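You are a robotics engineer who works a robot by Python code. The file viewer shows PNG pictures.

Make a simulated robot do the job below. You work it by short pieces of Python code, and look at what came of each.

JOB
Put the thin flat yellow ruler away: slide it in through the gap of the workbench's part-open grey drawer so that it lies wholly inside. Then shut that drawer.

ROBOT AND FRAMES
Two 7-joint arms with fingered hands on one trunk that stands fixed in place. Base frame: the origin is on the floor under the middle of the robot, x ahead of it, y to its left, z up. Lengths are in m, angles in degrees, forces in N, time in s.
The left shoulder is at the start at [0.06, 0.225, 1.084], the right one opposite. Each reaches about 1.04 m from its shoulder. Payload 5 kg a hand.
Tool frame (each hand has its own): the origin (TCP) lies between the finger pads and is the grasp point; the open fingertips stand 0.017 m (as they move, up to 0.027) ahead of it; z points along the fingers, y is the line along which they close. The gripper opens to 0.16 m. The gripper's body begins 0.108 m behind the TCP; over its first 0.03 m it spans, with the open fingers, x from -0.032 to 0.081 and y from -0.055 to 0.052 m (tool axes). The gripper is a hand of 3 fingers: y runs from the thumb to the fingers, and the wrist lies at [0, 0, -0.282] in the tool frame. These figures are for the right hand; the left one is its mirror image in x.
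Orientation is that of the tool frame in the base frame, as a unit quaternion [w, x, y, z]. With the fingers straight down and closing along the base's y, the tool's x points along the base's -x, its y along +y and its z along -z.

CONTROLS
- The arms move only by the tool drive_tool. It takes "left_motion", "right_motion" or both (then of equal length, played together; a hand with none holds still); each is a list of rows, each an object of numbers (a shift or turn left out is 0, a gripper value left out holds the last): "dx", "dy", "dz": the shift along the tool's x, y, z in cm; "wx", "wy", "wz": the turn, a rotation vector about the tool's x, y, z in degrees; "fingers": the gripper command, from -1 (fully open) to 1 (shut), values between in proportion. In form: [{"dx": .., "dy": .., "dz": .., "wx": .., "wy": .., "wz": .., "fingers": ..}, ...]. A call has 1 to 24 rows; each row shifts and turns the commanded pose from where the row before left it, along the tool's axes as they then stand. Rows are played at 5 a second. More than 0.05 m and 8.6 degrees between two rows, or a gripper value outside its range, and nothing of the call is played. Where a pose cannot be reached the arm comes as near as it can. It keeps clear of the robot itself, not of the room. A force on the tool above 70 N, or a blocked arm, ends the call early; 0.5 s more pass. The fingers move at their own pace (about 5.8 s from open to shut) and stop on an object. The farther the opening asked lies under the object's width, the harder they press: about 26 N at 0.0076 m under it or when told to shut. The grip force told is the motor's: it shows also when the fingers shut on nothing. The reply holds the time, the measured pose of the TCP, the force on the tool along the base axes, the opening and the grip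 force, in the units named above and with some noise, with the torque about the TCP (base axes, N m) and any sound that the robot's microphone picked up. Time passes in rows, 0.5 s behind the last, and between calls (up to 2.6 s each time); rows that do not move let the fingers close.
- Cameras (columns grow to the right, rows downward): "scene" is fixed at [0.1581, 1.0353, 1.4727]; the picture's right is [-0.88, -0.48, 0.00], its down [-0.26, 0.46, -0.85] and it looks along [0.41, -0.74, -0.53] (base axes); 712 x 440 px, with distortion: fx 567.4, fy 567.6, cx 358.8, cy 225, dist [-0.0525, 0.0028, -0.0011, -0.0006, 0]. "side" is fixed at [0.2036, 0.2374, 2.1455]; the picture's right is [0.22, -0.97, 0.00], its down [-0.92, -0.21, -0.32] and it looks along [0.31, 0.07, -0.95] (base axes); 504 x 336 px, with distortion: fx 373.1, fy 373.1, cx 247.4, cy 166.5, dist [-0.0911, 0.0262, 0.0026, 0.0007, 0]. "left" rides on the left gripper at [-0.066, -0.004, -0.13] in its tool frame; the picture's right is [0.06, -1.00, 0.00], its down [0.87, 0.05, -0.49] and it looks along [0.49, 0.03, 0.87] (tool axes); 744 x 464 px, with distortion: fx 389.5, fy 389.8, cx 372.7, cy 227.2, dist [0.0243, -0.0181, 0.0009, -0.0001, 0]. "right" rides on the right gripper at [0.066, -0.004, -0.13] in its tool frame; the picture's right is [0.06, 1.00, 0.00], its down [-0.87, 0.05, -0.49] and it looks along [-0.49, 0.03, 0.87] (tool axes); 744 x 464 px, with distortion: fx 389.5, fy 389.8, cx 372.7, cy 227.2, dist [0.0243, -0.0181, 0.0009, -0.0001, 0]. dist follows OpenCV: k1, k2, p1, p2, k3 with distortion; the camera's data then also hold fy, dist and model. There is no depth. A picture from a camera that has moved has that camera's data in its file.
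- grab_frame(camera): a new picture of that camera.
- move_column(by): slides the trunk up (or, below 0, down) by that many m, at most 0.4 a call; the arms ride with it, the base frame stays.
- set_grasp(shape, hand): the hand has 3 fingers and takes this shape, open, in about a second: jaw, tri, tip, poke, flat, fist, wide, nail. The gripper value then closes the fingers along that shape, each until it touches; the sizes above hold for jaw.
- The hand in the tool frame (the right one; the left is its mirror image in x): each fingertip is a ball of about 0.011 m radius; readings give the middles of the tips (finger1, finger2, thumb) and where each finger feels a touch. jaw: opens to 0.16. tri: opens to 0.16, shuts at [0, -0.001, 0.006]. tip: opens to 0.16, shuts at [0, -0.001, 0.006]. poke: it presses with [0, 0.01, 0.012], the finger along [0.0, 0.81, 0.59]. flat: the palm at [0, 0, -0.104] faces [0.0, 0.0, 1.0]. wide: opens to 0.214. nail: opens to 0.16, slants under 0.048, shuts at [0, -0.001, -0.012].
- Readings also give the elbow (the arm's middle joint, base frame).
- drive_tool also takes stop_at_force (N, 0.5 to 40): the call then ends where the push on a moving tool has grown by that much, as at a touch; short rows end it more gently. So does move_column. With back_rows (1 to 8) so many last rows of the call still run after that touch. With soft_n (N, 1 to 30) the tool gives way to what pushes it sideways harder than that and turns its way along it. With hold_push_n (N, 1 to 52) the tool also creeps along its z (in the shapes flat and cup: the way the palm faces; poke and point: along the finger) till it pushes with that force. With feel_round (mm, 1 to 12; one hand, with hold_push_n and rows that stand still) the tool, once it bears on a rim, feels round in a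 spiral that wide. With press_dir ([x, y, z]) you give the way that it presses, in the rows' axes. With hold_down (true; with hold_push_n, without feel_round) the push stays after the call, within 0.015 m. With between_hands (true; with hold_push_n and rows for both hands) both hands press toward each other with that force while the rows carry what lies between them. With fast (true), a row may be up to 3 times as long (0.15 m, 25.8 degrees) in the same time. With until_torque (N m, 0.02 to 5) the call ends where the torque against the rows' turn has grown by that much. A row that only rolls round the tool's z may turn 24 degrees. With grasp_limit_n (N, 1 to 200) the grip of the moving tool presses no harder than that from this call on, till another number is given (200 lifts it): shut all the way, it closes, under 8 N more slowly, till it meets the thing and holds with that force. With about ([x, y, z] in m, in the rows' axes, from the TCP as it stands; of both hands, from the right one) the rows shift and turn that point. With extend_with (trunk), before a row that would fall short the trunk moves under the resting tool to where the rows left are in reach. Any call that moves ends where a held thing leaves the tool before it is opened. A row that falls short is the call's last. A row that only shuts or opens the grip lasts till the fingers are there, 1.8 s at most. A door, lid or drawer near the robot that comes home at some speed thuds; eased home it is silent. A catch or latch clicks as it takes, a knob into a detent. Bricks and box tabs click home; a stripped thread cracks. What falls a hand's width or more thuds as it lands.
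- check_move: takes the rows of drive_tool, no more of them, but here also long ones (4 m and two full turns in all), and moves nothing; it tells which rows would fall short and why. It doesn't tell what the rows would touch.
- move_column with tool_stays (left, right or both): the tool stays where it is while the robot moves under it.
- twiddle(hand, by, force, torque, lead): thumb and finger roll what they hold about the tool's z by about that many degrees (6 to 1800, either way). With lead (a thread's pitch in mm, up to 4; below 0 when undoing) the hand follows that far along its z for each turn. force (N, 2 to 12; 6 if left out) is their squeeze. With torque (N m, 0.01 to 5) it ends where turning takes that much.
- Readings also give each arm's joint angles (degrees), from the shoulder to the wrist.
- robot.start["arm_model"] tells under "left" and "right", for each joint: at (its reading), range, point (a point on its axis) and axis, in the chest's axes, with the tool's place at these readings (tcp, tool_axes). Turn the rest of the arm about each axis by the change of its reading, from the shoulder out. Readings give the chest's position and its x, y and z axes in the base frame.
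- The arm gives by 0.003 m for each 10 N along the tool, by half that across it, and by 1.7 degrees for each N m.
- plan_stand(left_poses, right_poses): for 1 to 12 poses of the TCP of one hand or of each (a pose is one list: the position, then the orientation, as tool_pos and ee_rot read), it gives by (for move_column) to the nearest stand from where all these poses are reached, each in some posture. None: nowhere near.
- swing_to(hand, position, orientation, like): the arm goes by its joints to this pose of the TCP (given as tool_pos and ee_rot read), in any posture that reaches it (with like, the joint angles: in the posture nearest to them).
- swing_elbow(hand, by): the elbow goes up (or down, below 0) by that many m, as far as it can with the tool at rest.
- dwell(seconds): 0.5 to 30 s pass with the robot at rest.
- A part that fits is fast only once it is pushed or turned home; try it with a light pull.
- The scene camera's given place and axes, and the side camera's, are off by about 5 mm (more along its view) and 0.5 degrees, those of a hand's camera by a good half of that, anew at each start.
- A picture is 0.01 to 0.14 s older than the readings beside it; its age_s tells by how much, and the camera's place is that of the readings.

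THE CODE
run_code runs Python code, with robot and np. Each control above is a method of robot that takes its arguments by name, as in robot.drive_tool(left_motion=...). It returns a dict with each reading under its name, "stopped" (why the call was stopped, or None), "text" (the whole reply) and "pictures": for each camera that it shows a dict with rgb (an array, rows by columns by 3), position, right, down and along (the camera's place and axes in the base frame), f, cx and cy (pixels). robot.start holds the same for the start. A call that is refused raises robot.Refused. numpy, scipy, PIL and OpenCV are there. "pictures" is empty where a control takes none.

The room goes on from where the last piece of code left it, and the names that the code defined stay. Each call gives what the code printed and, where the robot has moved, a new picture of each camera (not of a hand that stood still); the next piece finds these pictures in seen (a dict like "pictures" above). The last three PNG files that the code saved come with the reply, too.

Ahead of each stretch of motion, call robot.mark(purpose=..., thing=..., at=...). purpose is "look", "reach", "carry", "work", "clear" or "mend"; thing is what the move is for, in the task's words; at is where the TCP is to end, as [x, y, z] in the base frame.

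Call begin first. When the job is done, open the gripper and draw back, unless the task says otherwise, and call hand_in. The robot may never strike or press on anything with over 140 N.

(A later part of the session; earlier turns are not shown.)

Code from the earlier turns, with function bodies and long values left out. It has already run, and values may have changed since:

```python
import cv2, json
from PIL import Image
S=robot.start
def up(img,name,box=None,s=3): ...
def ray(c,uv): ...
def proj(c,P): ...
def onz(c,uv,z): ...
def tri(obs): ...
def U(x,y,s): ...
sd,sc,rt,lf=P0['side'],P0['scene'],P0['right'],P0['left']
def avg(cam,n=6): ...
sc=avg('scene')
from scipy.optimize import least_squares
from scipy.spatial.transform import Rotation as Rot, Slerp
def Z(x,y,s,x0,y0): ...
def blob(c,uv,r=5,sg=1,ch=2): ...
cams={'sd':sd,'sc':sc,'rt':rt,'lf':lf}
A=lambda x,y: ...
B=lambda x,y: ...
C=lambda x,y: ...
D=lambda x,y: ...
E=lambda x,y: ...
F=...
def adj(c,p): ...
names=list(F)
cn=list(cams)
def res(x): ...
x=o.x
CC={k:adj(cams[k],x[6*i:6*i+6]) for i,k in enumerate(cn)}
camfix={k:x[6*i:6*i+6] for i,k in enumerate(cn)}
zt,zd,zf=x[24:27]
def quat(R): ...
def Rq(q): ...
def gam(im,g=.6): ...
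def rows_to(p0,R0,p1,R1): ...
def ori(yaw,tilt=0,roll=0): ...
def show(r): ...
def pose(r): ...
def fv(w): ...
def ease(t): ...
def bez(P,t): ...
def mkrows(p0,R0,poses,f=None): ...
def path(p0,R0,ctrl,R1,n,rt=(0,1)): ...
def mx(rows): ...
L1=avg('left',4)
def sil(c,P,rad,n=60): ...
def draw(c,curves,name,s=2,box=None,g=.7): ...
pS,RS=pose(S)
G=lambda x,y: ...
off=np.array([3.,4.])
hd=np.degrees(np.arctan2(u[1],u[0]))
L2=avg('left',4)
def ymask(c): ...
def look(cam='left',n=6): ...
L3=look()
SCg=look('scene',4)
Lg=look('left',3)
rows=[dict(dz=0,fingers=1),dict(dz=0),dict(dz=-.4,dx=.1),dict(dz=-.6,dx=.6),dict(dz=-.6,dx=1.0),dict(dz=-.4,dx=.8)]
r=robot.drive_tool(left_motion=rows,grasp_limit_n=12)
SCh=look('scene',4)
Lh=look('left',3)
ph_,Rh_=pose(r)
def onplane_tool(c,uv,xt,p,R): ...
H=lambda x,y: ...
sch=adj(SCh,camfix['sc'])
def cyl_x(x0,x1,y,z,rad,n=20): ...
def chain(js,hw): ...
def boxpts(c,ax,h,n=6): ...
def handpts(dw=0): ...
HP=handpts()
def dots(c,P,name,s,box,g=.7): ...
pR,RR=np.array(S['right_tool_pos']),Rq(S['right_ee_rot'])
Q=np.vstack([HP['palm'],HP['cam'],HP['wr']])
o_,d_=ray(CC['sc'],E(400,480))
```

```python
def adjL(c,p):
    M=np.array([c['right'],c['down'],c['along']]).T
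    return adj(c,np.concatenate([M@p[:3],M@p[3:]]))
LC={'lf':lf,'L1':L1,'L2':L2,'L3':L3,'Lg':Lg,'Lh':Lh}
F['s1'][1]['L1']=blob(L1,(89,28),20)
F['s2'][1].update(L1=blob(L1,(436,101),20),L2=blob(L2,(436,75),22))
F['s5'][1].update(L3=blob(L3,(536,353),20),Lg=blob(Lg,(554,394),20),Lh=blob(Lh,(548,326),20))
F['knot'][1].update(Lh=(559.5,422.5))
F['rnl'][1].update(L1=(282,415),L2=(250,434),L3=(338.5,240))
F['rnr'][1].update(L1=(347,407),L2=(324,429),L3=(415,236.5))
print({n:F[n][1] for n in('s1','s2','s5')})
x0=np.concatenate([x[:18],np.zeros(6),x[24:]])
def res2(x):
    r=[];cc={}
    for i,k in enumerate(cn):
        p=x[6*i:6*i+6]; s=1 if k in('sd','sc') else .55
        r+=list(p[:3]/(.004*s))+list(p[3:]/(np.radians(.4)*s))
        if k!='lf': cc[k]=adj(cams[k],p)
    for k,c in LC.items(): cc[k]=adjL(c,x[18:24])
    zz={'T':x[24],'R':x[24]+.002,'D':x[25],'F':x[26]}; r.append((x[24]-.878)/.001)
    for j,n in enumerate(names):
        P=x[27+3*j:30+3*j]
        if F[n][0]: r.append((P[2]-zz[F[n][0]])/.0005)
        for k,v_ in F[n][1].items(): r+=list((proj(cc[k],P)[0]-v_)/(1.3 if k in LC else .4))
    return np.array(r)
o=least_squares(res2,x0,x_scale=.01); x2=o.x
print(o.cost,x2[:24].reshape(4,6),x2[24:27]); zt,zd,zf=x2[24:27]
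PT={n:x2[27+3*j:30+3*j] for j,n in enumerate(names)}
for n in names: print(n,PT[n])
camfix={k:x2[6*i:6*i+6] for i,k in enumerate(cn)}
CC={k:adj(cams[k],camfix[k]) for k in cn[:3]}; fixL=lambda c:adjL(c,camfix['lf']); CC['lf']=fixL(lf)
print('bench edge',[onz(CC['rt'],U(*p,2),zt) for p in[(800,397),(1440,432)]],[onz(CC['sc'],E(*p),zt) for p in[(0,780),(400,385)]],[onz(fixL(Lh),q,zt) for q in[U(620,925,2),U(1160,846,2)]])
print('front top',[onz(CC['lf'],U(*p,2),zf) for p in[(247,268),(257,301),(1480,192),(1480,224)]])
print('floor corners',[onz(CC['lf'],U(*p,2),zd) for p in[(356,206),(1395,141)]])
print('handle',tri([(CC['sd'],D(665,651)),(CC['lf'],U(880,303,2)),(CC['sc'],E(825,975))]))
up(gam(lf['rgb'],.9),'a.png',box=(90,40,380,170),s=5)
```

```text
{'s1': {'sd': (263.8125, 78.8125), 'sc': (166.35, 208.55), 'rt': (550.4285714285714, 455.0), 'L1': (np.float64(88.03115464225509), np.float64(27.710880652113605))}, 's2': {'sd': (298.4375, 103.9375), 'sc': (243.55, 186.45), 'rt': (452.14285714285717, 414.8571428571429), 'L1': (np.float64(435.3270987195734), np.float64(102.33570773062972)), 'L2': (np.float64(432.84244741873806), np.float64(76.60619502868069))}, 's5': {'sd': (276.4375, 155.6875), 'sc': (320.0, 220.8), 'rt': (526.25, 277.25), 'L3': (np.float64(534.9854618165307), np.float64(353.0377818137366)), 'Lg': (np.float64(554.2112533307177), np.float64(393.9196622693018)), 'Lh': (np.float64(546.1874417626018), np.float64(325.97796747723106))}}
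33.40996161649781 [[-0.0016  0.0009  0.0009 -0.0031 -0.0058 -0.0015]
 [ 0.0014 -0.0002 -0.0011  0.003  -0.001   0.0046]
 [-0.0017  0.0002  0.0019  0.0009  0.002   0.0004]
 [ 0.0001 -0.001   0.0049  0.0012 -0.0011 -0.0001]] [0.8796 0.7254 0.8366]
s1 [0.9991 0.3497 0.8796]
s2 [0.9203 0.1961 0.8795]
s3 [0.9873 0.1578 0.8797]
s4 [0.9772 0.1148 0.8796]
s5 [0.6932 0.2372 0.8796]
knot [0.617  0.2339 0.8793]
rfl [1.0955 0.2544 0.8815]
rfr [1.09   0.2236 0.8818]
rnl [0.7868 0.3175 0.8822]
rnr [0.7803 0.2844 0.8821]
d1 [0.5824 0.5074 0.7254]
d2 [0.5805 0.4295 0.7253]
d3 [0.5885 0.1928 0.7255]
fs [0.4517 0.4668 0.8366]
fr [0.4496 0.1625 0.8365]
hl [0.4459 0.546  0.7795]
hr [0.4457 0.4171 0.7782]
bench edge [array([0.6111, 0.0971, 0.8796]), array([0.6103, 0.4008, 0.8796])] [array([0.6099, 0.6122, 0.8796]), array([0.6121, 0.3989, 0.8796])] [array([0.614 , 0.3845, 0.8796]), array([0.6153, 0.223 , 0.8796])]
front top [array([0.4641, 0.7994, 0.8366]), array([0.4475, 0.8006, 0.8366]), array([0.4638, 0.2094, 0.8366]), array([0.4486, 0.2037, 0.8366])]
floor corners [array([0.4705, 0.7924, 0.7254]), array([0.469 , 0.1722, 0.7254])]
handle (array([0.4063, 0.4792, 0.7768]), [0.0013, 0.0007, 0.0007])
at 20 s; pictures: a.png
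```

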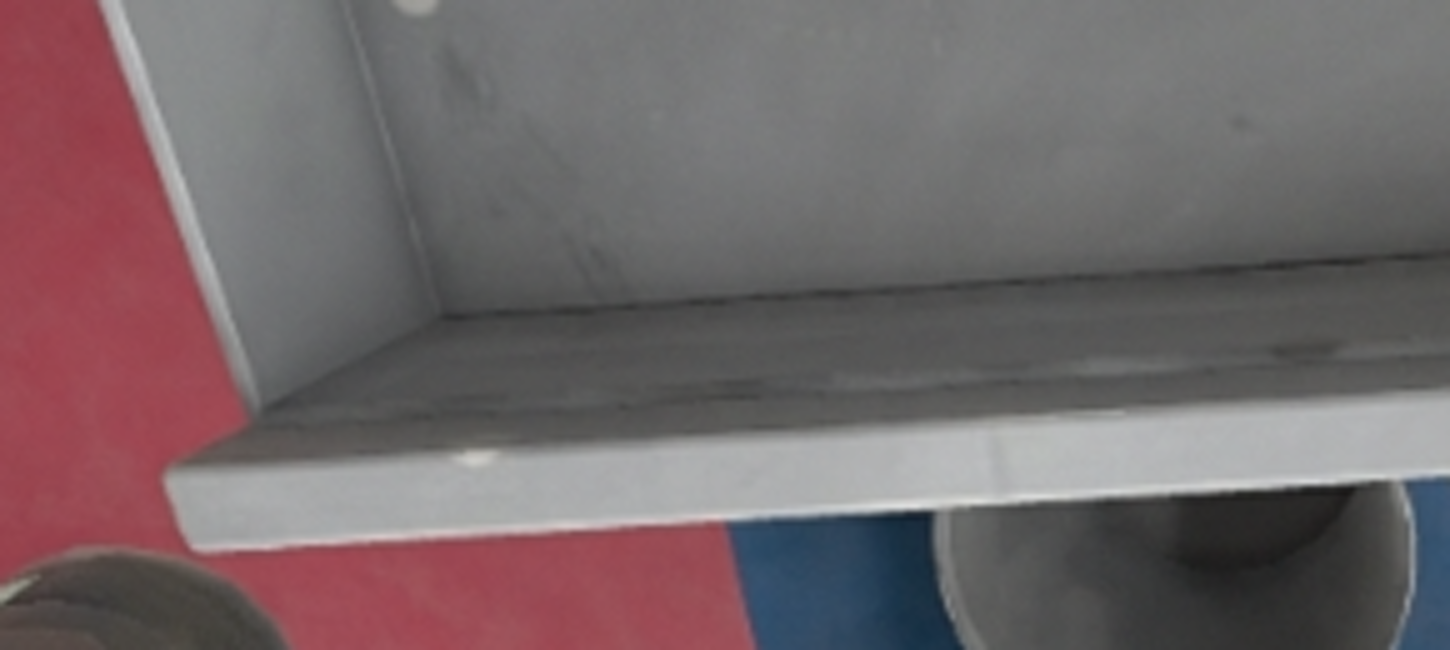

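```python
def sdbox(P,x0,x1,z0,z1):
    dx=np.maximum(x0-P[:,0],P[:,0]-x1);dz=np.maximum(z0-P[:,2],P[:,2]-z1)
    return np.where((dx>0)|(dz>0),np.hypot(np.maximum(dx,0),np.maximum(dz,0)),np.maximum(dx,dz))
RUL=np.array([[xx,yy,-.001] for xx in np.linspace(.025,-.29,64) for yy in(.015,-.019)])
def model(dw):
    h=handpts(dw); cax=np.array([[.06,-1,0],[.87,.05,-.49],[.49,.03,.87]])
    h['cam']=boxpts(np.array([-.066,-.004,-.13])-cax[2]*.011,cax,[.012,.0105,.011]); h['ruler']=RUL; return h
M0,M1=model(0),model(.008)
def clear(p,R,M=M0,skip=()):
    out={}
    for nm,b in dict(bench=(.611,1.3,.839,.879),front=(.446,.467,.70,.837)).items():
        d={k:sdbox(p+R.apply(P),*b).min() for k,P in M.items() if k not in skip}; k=min(d,key=d.get); out[nm]=(k,round(float(d[k]),4))
    return out
for psi in(-10,-15,-20,-25,-30,-35,-40,-45):
  for roll in (0,):
    best=max(((min(v_[1] for v_ in clear(np.array([xx,.5,.725]),ori(psi,0,roll),M1).values()),xx) for xx in np.arange(.5,.56,.001)))
    p=np.array([best[1],.5,.725]);R=ori(psi,0,roll)
    print(psi,roll,round(best[1],3),clear(p,R,M1),'far x',round((p+R.apply(RUL))[:,0].max(),3))
print('bench back',onz(CC['sd'],U(900,123,3),zt))
```

```text
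-10 0 0.518 {'bench': ('cam', 0.0065), 'front': ('palm', 0.0066)} far x 0.806
-15 0 0.521 {'bench': ('cam', 0.0046), 'front': ('palm', 0.0054)} far x 0.805
-20 0 0.523 {'bench': ('cam', 0.0043), 'front': ('palm', 0.0036)} far x 0.801
-25 0 0.526 {'bench': ('cam', 0.0036), 'front': ('palm', 0.0032)} far x 0.795
-30 0 0.529 {'bench': ('cam', 0.0036), 'front': ('palm', 0.0032)} far x 0.788
-35 0 0.533 {'bench': ('cam', 0.0031), 'front': ('t', 0.0022)} far x 0.779
-40 0 0.538 {'bench': ('cam', 0.0023), 'front': ('t', 0.002)} far x 0.77
-45 0 0.543 {'bench': ('cam', 0.0019), 'front': ('t', 0.0022)} far x 0.759
bench back [1.2128 0.2431 0.8796]
at 20 s; pictures: none, as the robot has not moved
```

```python
from scipy.interpolate import PchipInterpolator as PI
PSI=-20; ud=np.array([np.cos(np.radians(PSI)),np.sin(np.radians(PSI)),0])
pf=np.array([.521,.42,.725])
pe=pf-ud*.205; pe[2]=.945
p0,R0=pose(r)
n=19; ps=[]
for i in range(1,n+1):
    t=i/n; s=ease(t)
    p=bez([p0,p0+[-.08,.02,.05],pe+[.12,-.05,.025],pe],s)
    sl=float(PI([0,.15,.45,.72,.9,1],[-.6,0,4,11.5,19.5,21])(t))
    ps.append((p,ori(hd+(PSI-hd)*s,-sl)))
for p,R in ps: print(p,(p+R.apply([-.29,0,0])),clear(p,R))
rows=mkrows(p0,R0,ps); print(mx(rows))
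c=robot.check_move(left_motion=rows); print(c['text'])
ok=min(v_[1] for p,R in ps for v_ in clear(p,R).values())>.012 and 'every row' in c['text']
if ok:
    robot.mark(purpose='carry',thing='yellow ruler',at=[float(a) for a in pe])
    r=robot.drive_tool(left_motion=rows); show(r)
```

```text
[0.7783 0.3007 0.8975] [1.0629 0.2447 0.8999] {'bench': ('f', 0.0193), 'front': ('ruler', 0.2897)}
[0.7724 0.3023 0.9009] [1.0567 0.2453 0.9021] {'bench': ('f', 0.0227), 'front': ('ruler', 0.2846)}
[0.762  0.3055 0.906 ] [1.046  0.2469 0.9057] {'bench': ('ruler', 0.0277), 'front': ('ruler', 0.2757)}
[0.7466 0.3107 0.9124] [1.0302 0.25   0.91  ] {'bench': ('ruler', 0.032), 'front': ('ruler', 0.2626)}
[0.7256 0.3184 0.9196] [1.0086 0.2552 0.9142] {'bench': ('ruler', 0.0362), 'front': ('ruler', 0.2449)}
[0.6988 0.3289 0.927 ] [0.9811 0.2628 0.9181] {'bench': ('ruler', 0.0401), 'front': ('ruler', 0.223)}
[0.6667 0.342  0.9343] [0.948  0.2729 0.9212] {'bench': ('ruler', 0.0432), 'front': ('ruler', 0.1978)}
[0.63   0.3575 0.9409] [0.9103 0.2851 0.9233] {'bench': ('ruler', 0.0453), 'front': ('ruler', 0.1712)}
[0.59   0.3748 0.9465] [0.8691 0.2991 0.9239] {'bench': ('ruler', 0.0459), 'front': ('ruler', 0.1466)}
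[0.5484 0.3931 0.9507] [0.826  0.3142 0.9223] {'bench': ('ruler', 0.0443), 'front': ('ruler', 0.1284)}
[0.507  0.4115 0.9536] [0.7829 0.3294 0.9181] {'bench': ('ruler', 0.0401), 'front': ('t', 0.1207)}
[0.4675 0.4292 0.9549] [0.7413 0.3441 0.9116] {'bench': ('ruler', 0.0336), 'front': ('ruler', 0.1167)}
[0.4315 0.4452 0.9549] [0.703  0.3576 0.9031] {'bench': ('ruler', 0.0251), 'front': ('ruler', 0.109)}
[0.4001 0.4591 0.9537] [0.669  0.3693 0.8927] {'bench': ('ruler', 0.0146), 'front': ('ruler', 0.0987)}
[0.3742 0.4705 0.9517] [0.6395 0.3793 0.878 ] {'bench': ('ruler', 0.0), 'front': ('ruler', 0.0851)}
[0.3541 0.4792 0.9494] [0.6151 0.3873 0.8626] {'bench': ('ruler', -0.0094), 'front': ('ruler', 0.07)}
[0.3399 0.4853 0.9472] [0.5974 0.393  0.851 ] {'bench': ('ruler', 0.0082), 'front': ('ruler', 0.0575)}
[0.3313 0.4889 0.9456] [0.5868 0.3963 0.8444] {'bench': ('ruler', 0.0188), 'front': ('ruler', 0.0496)}
[0.3284 0.4901 0.945 ] [0.5828 0.3975 0.8411] {'bench': ('ruler', 0.0228), 'front': ('ruler', 0.0461)}
(np.float64(4.565216149697146), np.float64(2.738332202033086))
every row is in reach
left fingertips at the last pose, as now bent (base frame): [[0.354, 0.505, 0.953], [0.328, 0.515, 0.964], [0.324, 0.464, 0.96]]
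at 20 s; pictures: scene, side
```

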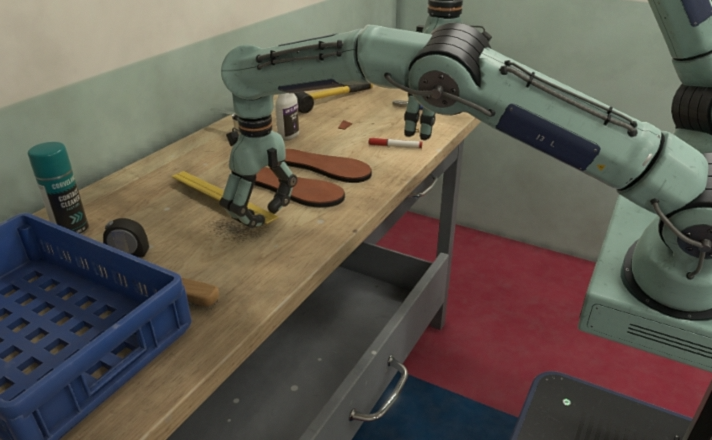

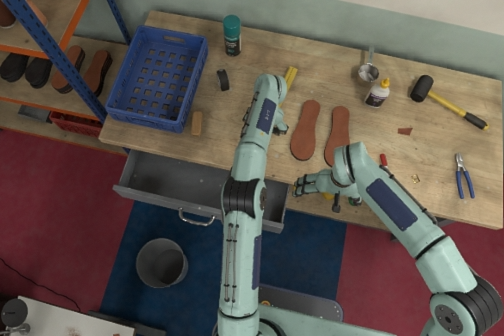

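```python
pe=pf-ud*.21; pe[2]=.936
n=22; ps=[]
for i in range(1,n+1):
    s=ease(min(1,i/18))
    p=p0+(pe-p0)*s
    p[2]=float(PI([0,1,6,13,17,21,22],[p0[2],p0[2]+.002,.932,.966,.966,.939,pe[2]])(i))
    sl=float(PI([0,3,8,13,16,18,21,22],[-.6,0,3.5,8.5,11.8,15.5,22.2,23])(i))
    ps.append((p,ori(hd+(PSI-hd)*s,-sl)))
for p,R in ps[11:]: print(p,(p+R.apply([-.29,0,0])),clear(p,R))
rows=mkrows(p0,R0,ps); print(mx(rows))
c=robot.check_move(left_motion=rows); print(c['text'])
ok=min(v_[1] for p,R in ps for v_ in clear(p,R).values())>.014 and 'every row' in c['text']
if ok:
    robot.mark(purpose='carry',thing='yellow ruler',at=[float(a) for a in pe])
    r=robot.drive_tool(left_motion=rows); show(r)
```

```text
[0.4421 0.4421 0.9648] [0.716  0.3548 0.9273] {'bench': ('ruler', 0.0493), 'front': ('ruler', 0.1235)}
[0.4098 0.4557 0.966 ] [0.6821 0.3656 0.9231] {'bench': ('ruler', 0.0451), 'front': ('ruler', 0.1186)}
[0.3813 0.4676 0.966 ] [0.6519 0.3751 0.9181] {'bench': ('ruler', 0.0401), 'front': ('ruler', 0.112)}
[0.3575 0.4776 0.966 ] [0.6265 0.3832 0.9129] {'bench': ('ruler', 0.0349), 'front': ('ruler', 0.1051)}
[0.3393 0.4853 0.966 ] [0.6066 0.3896 0.9067] {'bench': ('ruler', 0.0287), 'front': ('ruler', 0.0979)}
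[0.3277 0.4901 0.966 ] [0.5929 0.394  0.8983] {'bench': ('ruler', 0.024), 'front': ('ruler', 0.0899)}
[0.3237 0.4918 0.9625] [0.5863 0.3962 0.885 ] {'bench': ('ruler', 0.0206), 'front': ('ruler', 0.079)}
[0.3237 0.4918 0.9544] [0.583  0.3974 0.8654] {'bench': ('ruler', 0.0226), 'front': ('ruler', 0.0634)}
[0.3237 0.4918 0.9454] [0.579  0.3989 0.8442] {'bench': ('ruler', 0.0265), 'front': ('ruler', 0.0466)}
[0.3237 0.4918 0.939 ] [0.576  0.4    0.8294] {'bench': ('ruler', 0.0308), 'front': ('ruler', 0.0349)}
[0.3237 0.4918 0.936 ] [0.5745 0.4005 0.8227] {'bench': ('ruler', 0.0346), 'front': ('ruler', 0.0296)}
(np.float64(4.159461449913128), np.float64(2.5363464931240274))
every row is in reach
left fingertips at the last pose, as now bent (base frame): [[0.349, 0.507, 0.944], [0.323, 0.516, 0.955], [0.32, 0.465, 0.951]]
t: 24.3
left_tool_pos: [0.3249, 0.4929, 0.939]
left_ee_rot: [-0.199, 0.169, 0.965, 0.034]
left_ft_force: [-0.5, -1.0, -0.4]
left_moment: [0.02, 0.02, 0.0]
left_gripper_width: 0.0229
left_grip_force: 12.0
left_shape: nail
left_fingertips: [[-0.0153, 0.0221, -0.0117], [0.0149, 0.0224, -0.0127], [0.0, -0.0258, -0.0125]]
left_touch: [[-0.0158, 0.0156, -0.0007], [0.015, 0.0151, -0.0019], [0.0009, -0.019, -0.0005]]
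left_joint angles: [14.7, 11.6, -12.3, 119.6, -57.0, 74.6, 47.0]
left_elbow: [0.1695, 0.3941, 1.4327]
left joints allow a turn about the tool's z of: [220.0, -130.0]
trunk travel left (down, up): [-0.472, 0.118]
chest position: [0.0001, -0.0, 1.0858]
at 24 s; pictures: scene, left, side
```

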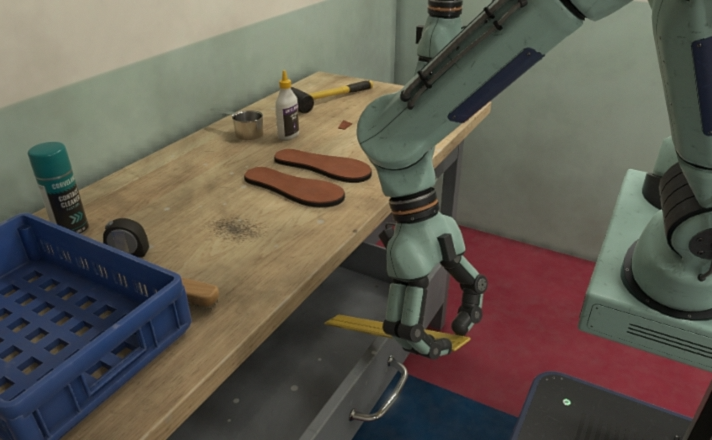

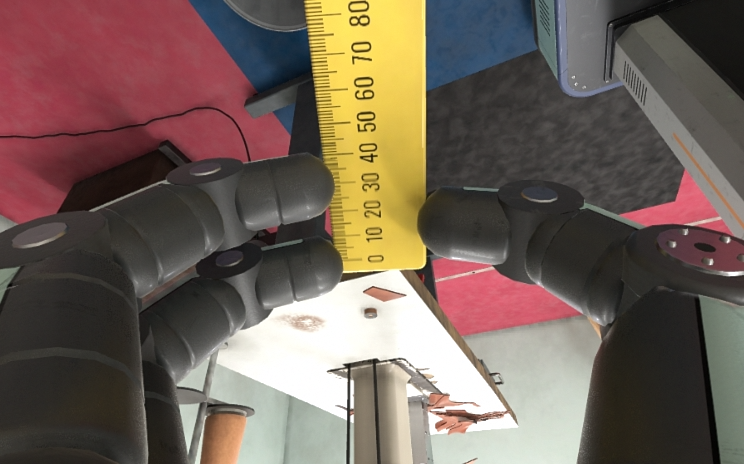

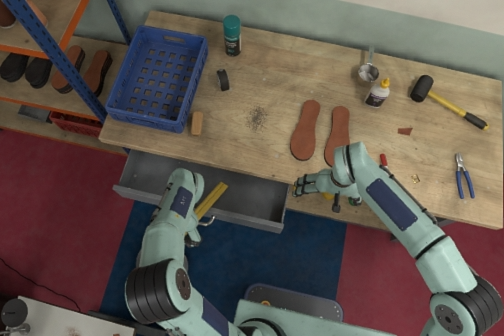

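```python
SCe=adj(look('scene',3),camfix['sc']); SDe=adj(look('side',3),camfix['sd']); Le=look('left',2)
p,R=pose(r)
cor=np.array([[.025,.015,-.001],[-.29,.015,-.001],[-.29,-.019,-.001],[.025,-.019,-.001],[.025,.015,-.001]])
draw(SCe,[proj(SCe,p+R.apply(cor))],'a.png',s=7,box=(305,280,495,390))
draw(SDe,[proj(SDe,p+R.apply(cor))],'b.png',s=10,box=(170,160,260,250))
up(gam(Le['rgb'],.7),'c.png',box=(200,60,540,340),s=4)
```

```text
at 24 s; pictures: a.png, b.png, c.png
```

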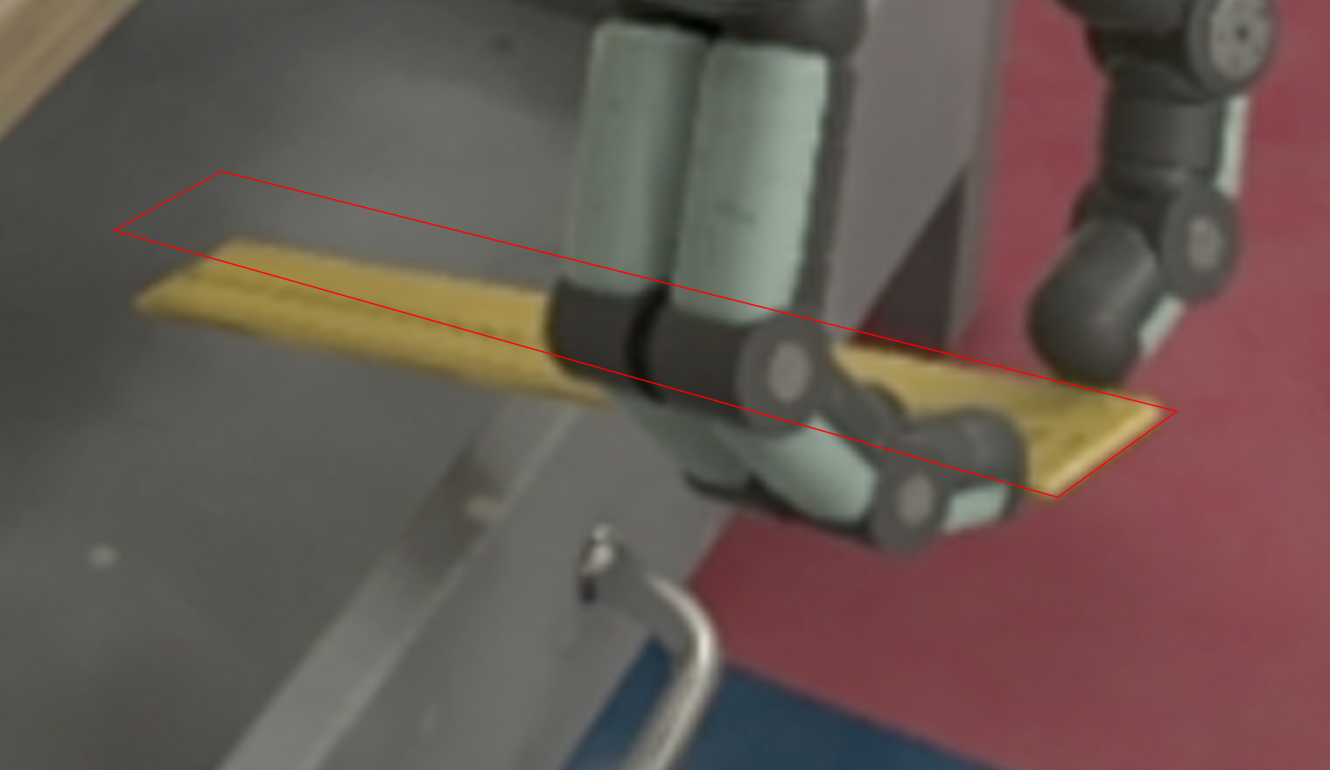

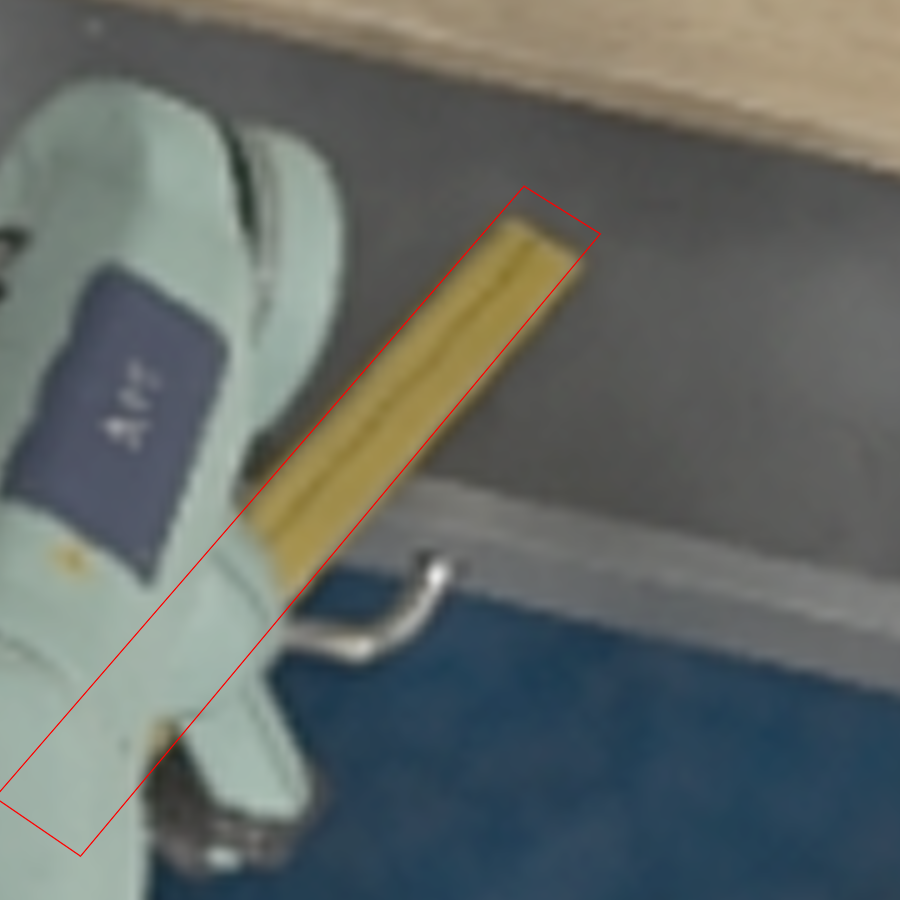

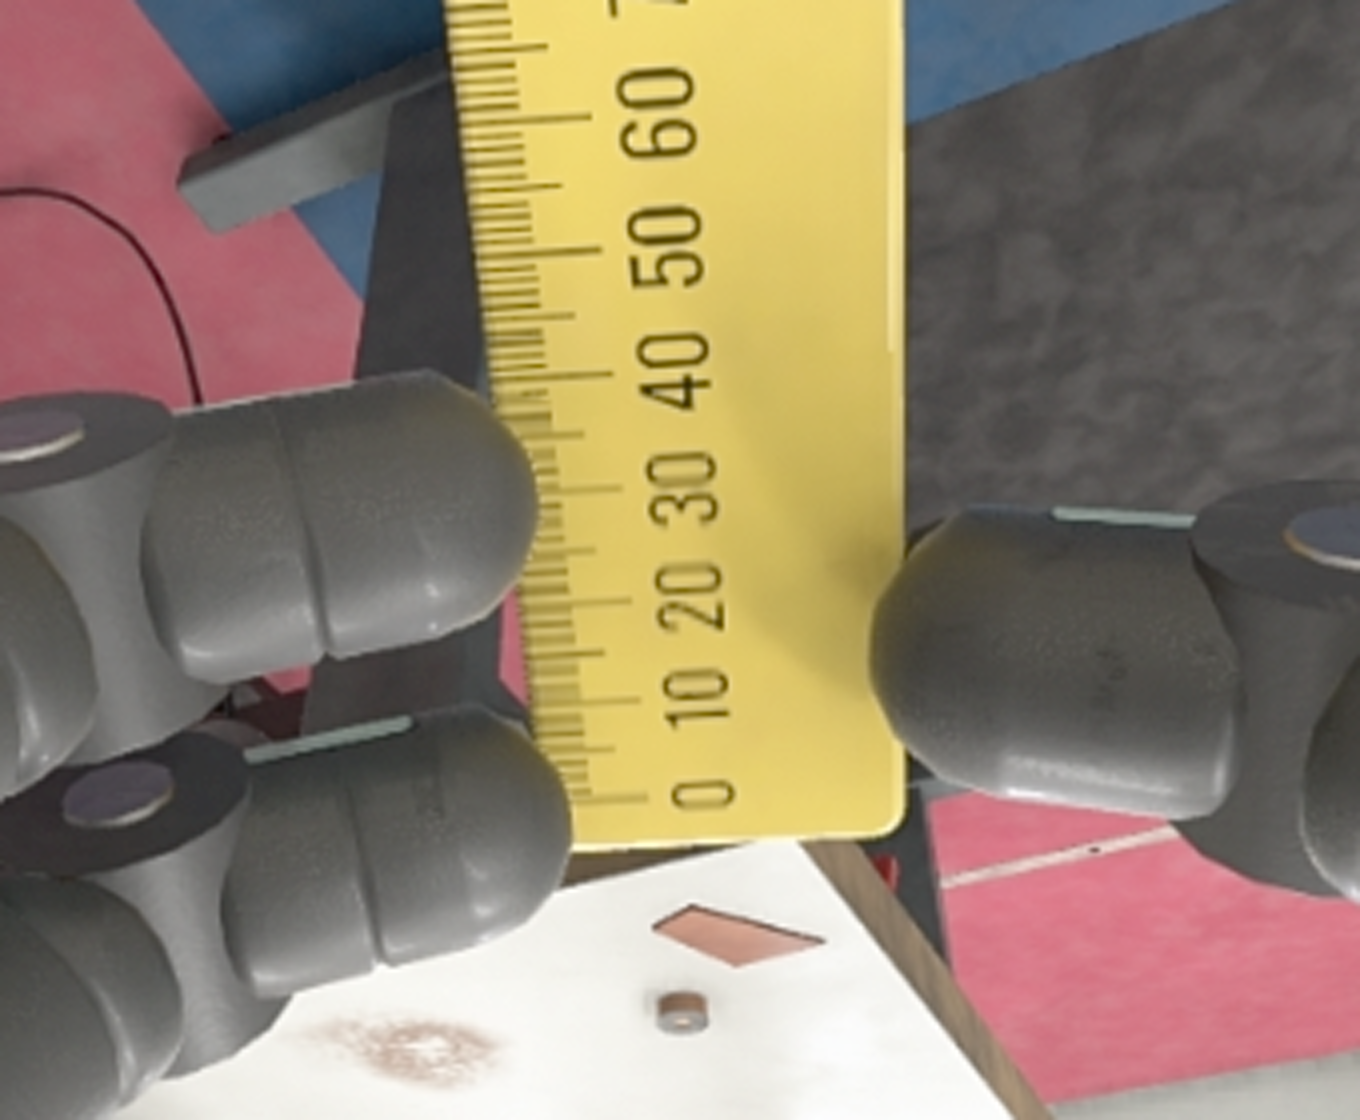

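```python
fe=tri([(SCe,Z(183,270,7,305,280)),(SDe,Z(549,238,10,170,160))]); ft=R.inv().apply(fe[0]-p); dr=np.degrees(np.arctan2(ft[2],-ft[0])); print(fe,ft,dr)
def Md(d):
    m=dict(M0); m['ruler']=Rot.from_euler('y',d,degrees=True).apply(RUL); return m
print(Md(4)['ruler'][-1])
p0,R0=p,R
p1=pf.copy(); p1[2]=.785
n=15; ps=[]
for i in range(1,n+1):
    s=ease(i/n)
    q=bez([p0,np.r_[(pf-ud*.075)[:2],.90],np.r_[pf[:2],.885],np.r_[pf[:2],.85],p1],s)
    sl=float(PI([0,.15,.35,.6,.85,1],[23.2,19.5,16.5,13,5.5,1])(s))
    ps.append((q,ori(PSI,-sl)))
good=True
for q,Rr in ps:
    cs=[clear(q,Rr,Md(d)) for d in(dr,dr+3)]; fz=(q+Rr.apply(Md(dr+3)['ruler']))[:,2].min()
    print(q,cs[0]['bench'],cs[1]['front'],round(fz,3)); good&=cs[0]['bench'][1]>.012 and cs[0]['front'][1]>.012 and fz>.728
rows=mkrows(p0,R0,ps); print(mx(rows))
c=robot.check_move(left_motion=rows); print(c['text'])
if good and 'every row' in c['text']:
    robot.mark(purpose='carry',thing='yellow ruler',at=[float(a) for a in pf])
    r=robot.drive_tool(left_motion=rows); show(r)
```

```text
(array([0.5683, 0.4043, 0.8084]), [0.0004, 0.0004]) [-0.2896 -0.0004  0.0176] 3.4696186464250434
[-0.2894 -0.019   0.0192]
[0.3312 0.4905 0.937 ] ('ruler', 0.0421) ('ruler', 0.014) 0.796
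[0.3485 0.484  0.9317] ('ruler', 0.0319) ('ruler', 0.0211) 0.795
[0.3735 0.4747 0.9241] ('ruler', 0.0213) ('ruler', 0.0301) 0.794
[0.4026 0.4638 0.9151] ('ruler', 0.0115) ('ruler', 0.0386) 0.791
[0.4323 0.4528 0.9053] ('ruler', 0.0042) ('ruler', 0.0448) 0.787
[0.4594 0.4427 0.8948] ('ruler', 0.0004) ('ruler', 0.0479) 0.783
[0.482  0.4343 0.8833] ('ruler', -0.0004) ('ruler', 0.0469) 0.777
[0.4988 0.4281 0.8706] ('ruler', 0.0032) ('t', 0.0393) 0.771
[0.51   0.424  0.8565] ('ruler', 0.0094) ('t', 0.0303) 0.766
[0.5165 0.4217 0.8412] ('ruler', 0.0176) ('ruler', 0.0237) 0.764
[0.5196 0.4205 0.8253] ('ruler', 0.0281) ('t', 0.0194) 0.762
[0.5207 0.4201 0.8101] ('f', 0.0321) ('t', 0.0177) 0.758
[0.521  0.42   0.7972] ('f', 0.0335) ('t', 0.0152) 0.753
[0.521  0.42   0.7883] ('f', 0.0345) ('t', 0.013) 0.75
[0.521 0.42  0.785] ('cam', 0.0327) ('t', 0.0121) 0.748
(np.float64(3.312315015271896), np.float64(2.8308309217696817))
every row is in reach
left fingertips at the last pose, as now bent (base frame): [[0.542, 0.434, 0.795], [0.514, 0.444, 0.797], [0.511, 0.394, 0.798]]
at 24 s; pictures: scene, side
```

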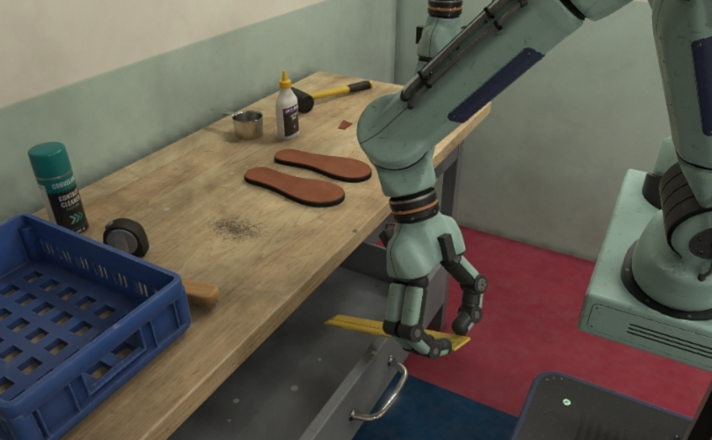

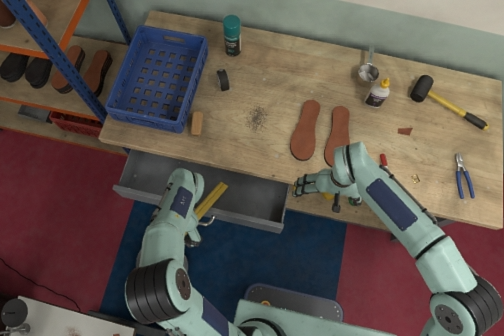

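```python
ps=[]
for i in range(1,n+1):
    s=ease(i/n)
    q=bez([p0,np.r_[(pf-ud*.075)[:2],.872],np.r_[pf[:2],.862],np.r_[pf[:2],.835],p1],s)
    sl=float(PI([0,.15,.35,.6,.85,1],[23.2,19,16,12,5,1])(s))
    ps.append((q,ori(PSI,-sl)))
good=True
for q,Rr in ps:
    cs=[clear(q,Rr,Md(d)) for d in(dr,dr+3)]; fz=(q+Rr.apply(Md(dr+3)['ruler']))[:,2].min()
    print(q,cs[0]['bench'],cs[1]['front'],round(fz,3)); good&=cs[0]['bench'][1]>.012 and cs[0]['front'][1]>.0115 and fz>.728
rows=mkrows(p0,R0,ps); print(mx(rows))
c=robot.check_move(left_motion=rows); print(c['text'])
if good and 'every row' in c['text']:
    robot.mark(purpose='carry',thing='yellow ruler',at=[float(a) for a in pf])
    r=robot.drive_tool(left_motion=rows); show(r)
```

```text
[0.3312 0.4905 0.9356] ('ruler', 0.0428) ('ruler', 0.0129) 0.795
[0.3485 0.484  0.9268] ('ruler', 0.0353) ('ruler', 0.0173) 0.791
[0.3735 0.4747 0.9145] ('ruler', 0.0282) ('ruler', 0.0226) 0.786
[0.4026 0.4638 0.901 ] ('ruler', 0.0224) ('ruler', 0.0268) 0.779
[0.4323 0.4528 0.8877] ('ruler', 0.0188) ('ruler', 0.0295) 0.772
[0.4594 0.4427 0.8752] ('ruler', 0.0167) ('ruler', 0.0303) 0.765
[0.482  0.4343 0.8635] ('ruler', 0.0165) ('ruler', 0.0288) 0.761
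[0.4988 0.4281 0.852 ] ('ruler', 0.0187) ('t', 0.0212) 0.757
[0.51   0.424  0.8404] ('ruler', 0.0229) ('ruler', 0.0186) 0.755
[0.5165 0.4217 0.8283] ('ruler', 0.0287) ('t', 0.0179) 0.756
[0.5196 0.4205 0.816 ] ('f', 0.0316) ('t', 0.0179) 0.756
[0.5207 0.4201 0.8043] ('f', 0.0325) ('t', 0.0167) 0.754
[0.521  0.42   0.7944] ('f', 0.0336) ('t', 0.0147) 0.751
[0.521  0.42   0.7875] ('cam', 0.0343) ('t', 0.0128) 0.749
[0.521 0.42  0.785] ('cam', 0.0327) ('t', 0.0121) 0.748
(np.float64(3.432356363170043), np.float64(2.650835349322014))
every row is in reach
left fingertips at the last pose, as now bent (base frame): [[0.542, 0.434, 0.795], [0.514, 0.444, 0.797], [0.511, 0.394, 0.797]]
t: 27.7
left_tool_pos: [0.5189, 0.418, 0.7841]
left_ee_rot: [-0.008, 0.174, 0.985, 0.0]
left_ft_force: [0.3, 0.1, -0.8]
left_moment: [-0.02, 0.02, -0.01]
left_gripper_width: 0.0232
left_grip_force: 12.5
left_shape: nail
left_fingertips: [[-0.0153, 0.0221, -0.0117], [0.0149, 0.0224, -0.0127], [0.0, -0.0258, -0.0125]]
left_touch: [[-0.015, 0.0158, -0.0011], [0.0153, 0.0163, -0.0015], [0.0001, -0.018, -0.001]]
left_joint angles: [19.2, 34.5, -3.6, 109.0, -41.9, 39.2, 64.2]
left_elbow: [0.3049, 0.413, 1.3452]
left joints allow a turn about the tool's z of: [250.0, -190.0]
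trunk travel left (down, up): [-0.472, 0.118]
chest position: [0.0001, 0.0002, 1.0858]
at 28 s; pictures: scene, left, side
```

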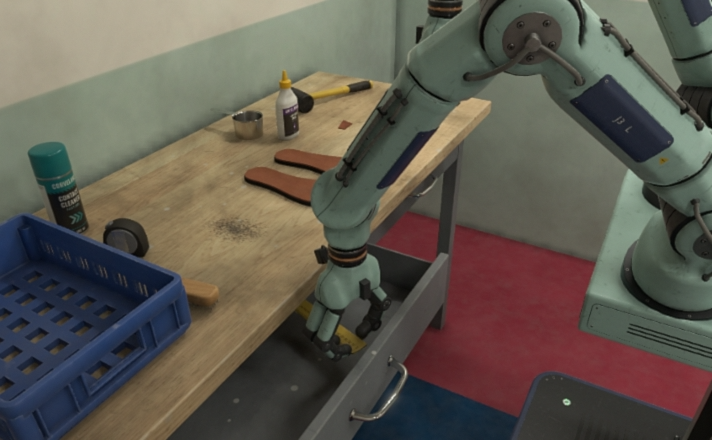

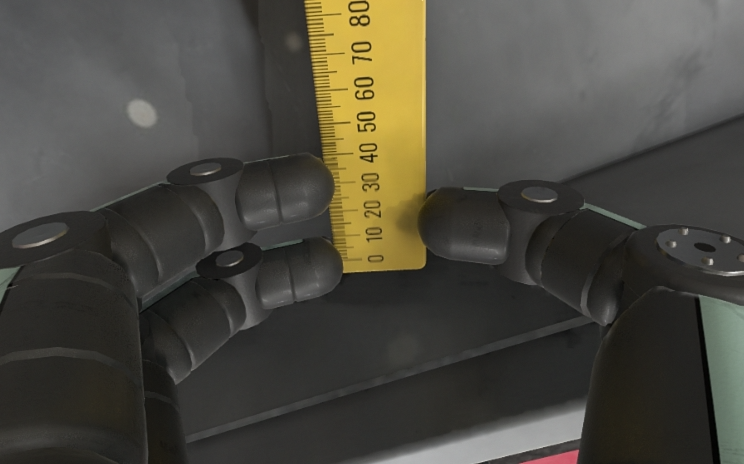

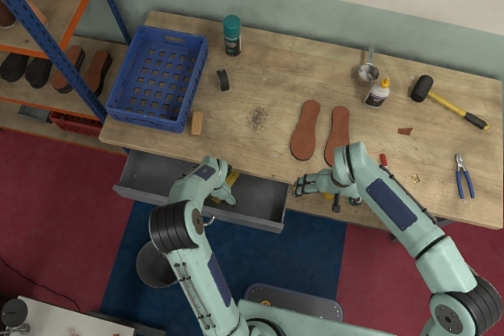

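```python
Li=fixL(look('left',3)); SCi=adj(look('scene',3),camfix['sc'])
print('d1',onz(Li,blob(Li,(142,113),22),zd),PT['d1'],'d2',onz(Li,(294,41),zd),PT['d2'])
print('floor/front',[onz(Li,q,zd) for q in[(600,163),(740,116)]])
print('front top inner',[onz(Li,q,zf) for q in[(400,441),(580,398)]],'outer',[onz(Li,q,zf) for q in[(500,459),(578,441)]])
print('front spot now',blob(SCi,(373.6,352.2),4),blob(sc,(373.6,352.2),4))
up(gam(SCi['rgb'],.6),'a.png',box=(260,200,460,400),s=5)
```

```text
d1 [0.583  0.5073 0.7254] [0.5824 0.5074 0.7254] d2 [0.5809 0.4277 0.7254] [0.5805 0.4295 0.7253]
floor/front [array([0.4716, 0.3156, 0.7254]), array([0.4693, 0.2523, 0.7254])]
front top inner [array([0.4679, 0.4316, 0.8366]), array([0.4666, 0.3762, 0.8366])] outer [array([0.4454, 0.4052, 0.8366]), array([0.4453, 0.3801, 0.8366])]
front spot now (np.float64(373.72962313759854), np.float64(352.19062226117444)) (np.float64(373.72025264873673), np.float64(352.1803178484107))
at 28 s; pictures: a.png
```

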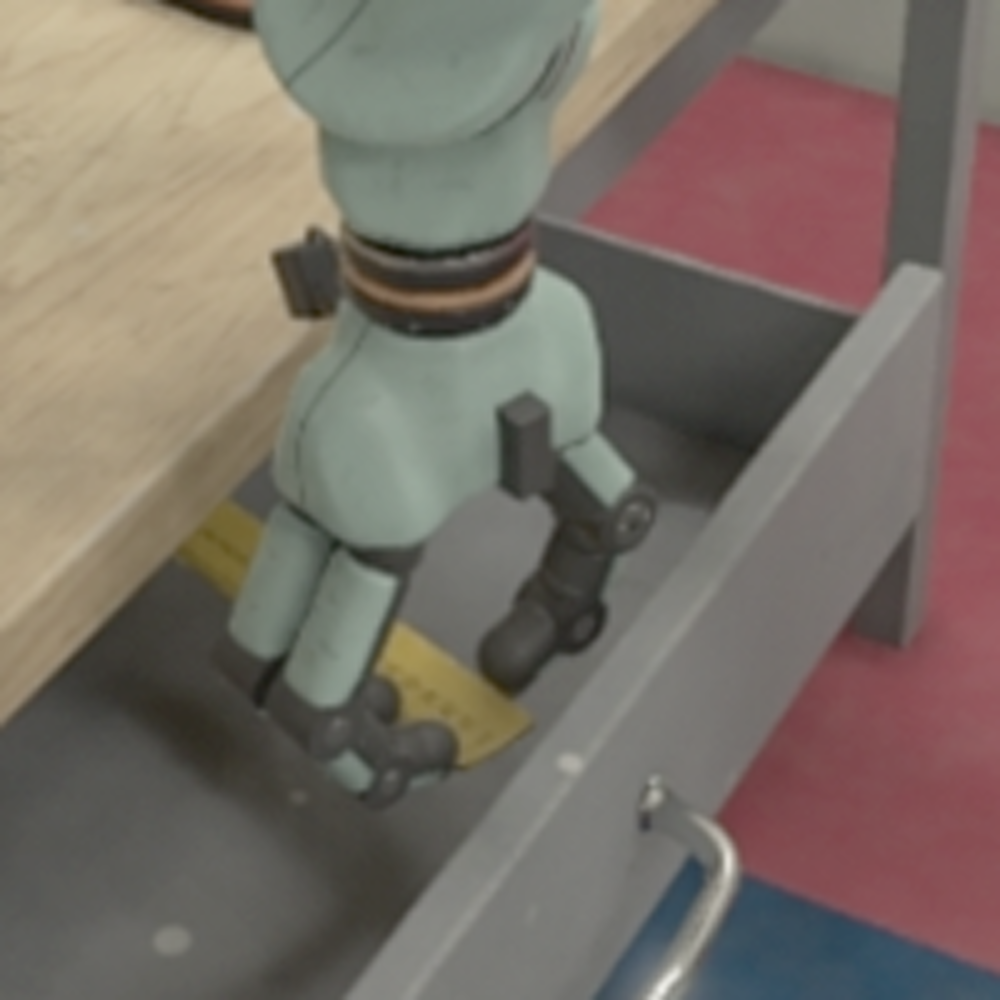

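```python
p0,R0=pose(r); Rf=ori(PSI,.3)
zs=[.780,.775,.770,.765,.760,.755,.750,.745,.740,.736,.733,.731]+list(np.arange(.7295,.718,-.0013))
sl=Slerp([0,1],Rot.concatenate([R0,Rf]))
ps=[(np.array([p0[0]+(.520-p0[0])*min(1,(i+1)/5),p0[1],z]),sl(min(1,(i+1)/5))) for i,z in enumerate(zs)]
robot.mark(purpose='carry',thing='yellow ruler',at=[0.52,0.418,0.725])
r=robot.drive_tool(left_motion=mkrows(p0,R0,ps),stop_at_force=2.5); show(r)
```

```text
t: 31.6
left_tool_pos: [0.522, 0.4192, 0.7271]
left_ee_rot: [0.002, 0.175, 0.985, -0.003]
left_ft_force: [0.1, 0.2, 0.6]
left_moment: [-0.01, 0.01, 0.01]
left_gripper_width: 0.0228
left_grip_force: 12.2
left_shape: nail
left_fingertips: [[-0.0153, 0.0221, -0.0117], [0.0152, 0.0223, -0.0107], [0.0, -0.0258, -0.0125]]
left_touch: [[-0.0129, 0.0157, -0.0026], [0.0155, 0.0164, -0.0008], [-0.0023, -0.0187, -0.0008]]
left_joint angles: [21.0, 40.9, -4.7, 108.6, -43.0, 30.5, 69.0]
left_elbow: [0.3332, 0.4208, 1.3103]
left joints allow a turn about the tool's z of: [260.0, -200.0]
trunk travel left (down, up): [-0.473, 0.117]
chest position: [0.0002, -0.0004, 1.0854]
stopped in row 17 (left hand): the force on the tool changed by as much as was asked; the commanded pose now lies on the row's line, as far along as the tool got
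at 32 s; pictures: scene, left, side
```

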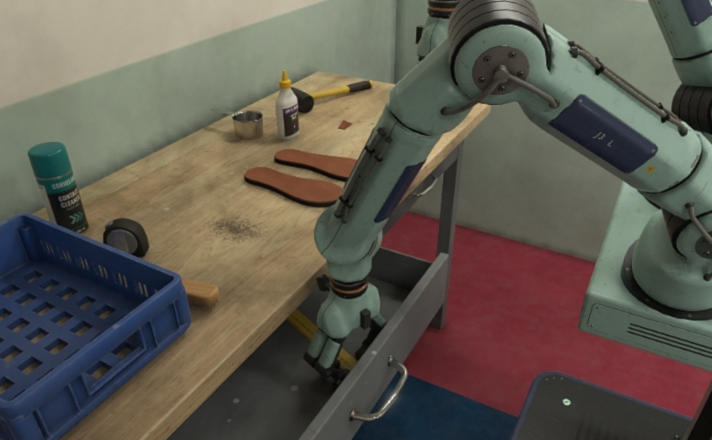

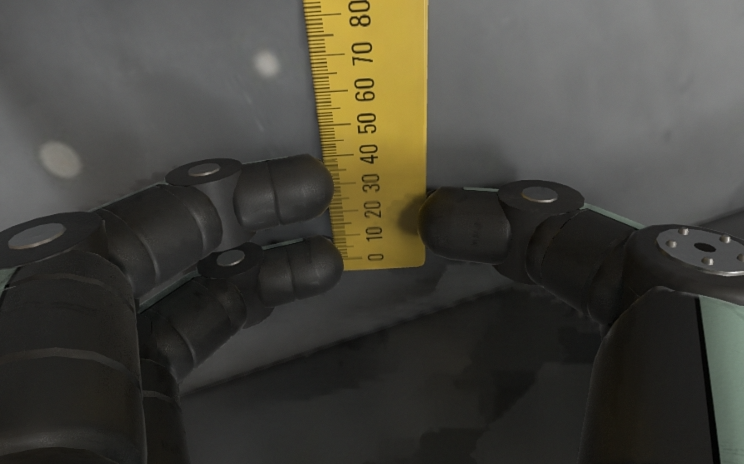

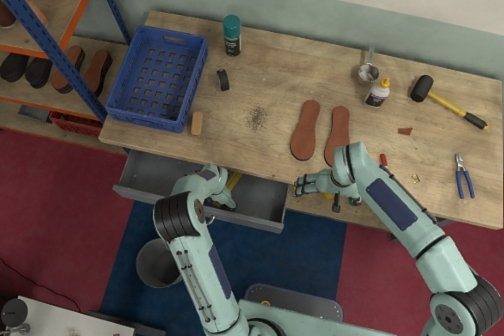

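```python
robot.mark(purpose='clear',thing='yellow ruler',at=[0.52,0.419,0.85])
r=robot.drive_tool(left_motion=[dict(fingers=fv(.040))]); show(r)
```

```text
t: 33.3
left_tool_pos: [0.5221, 0.4192, 0.727]
left_ee_rot: [0.002, 0.175, 0.985, -0.003]
left_ft_force: [0.4, 0.2, -0.3]
left_mean force: [0.04, 0.03, 0.05]
left_moment: [0.04, -0.01, 0.0]
left_gripper_width: 0.0396
left_grip_force: 0.1
left_shape: nail
left_fingertips: [[-0.0152, 0.0302, -0.0107], [0.015, 0.0313, -0.0118], [0.0002, -0.0321, -0.0126]]
left_joint angles: [20.9, 40.9, -4.7, 108.6, -43.0, 30.5, 69.0]
left_elbow: [0.3332, 0.4208, 1.3103]
left joints allow a turn about the tool's z of: [260.0, -200.0]
trunk travel left (down, up): [-0.473, 0.117]
chest position: [0.0003, -0.0004, 1.0854]
at 33 s; pictures: scene, left, side
```

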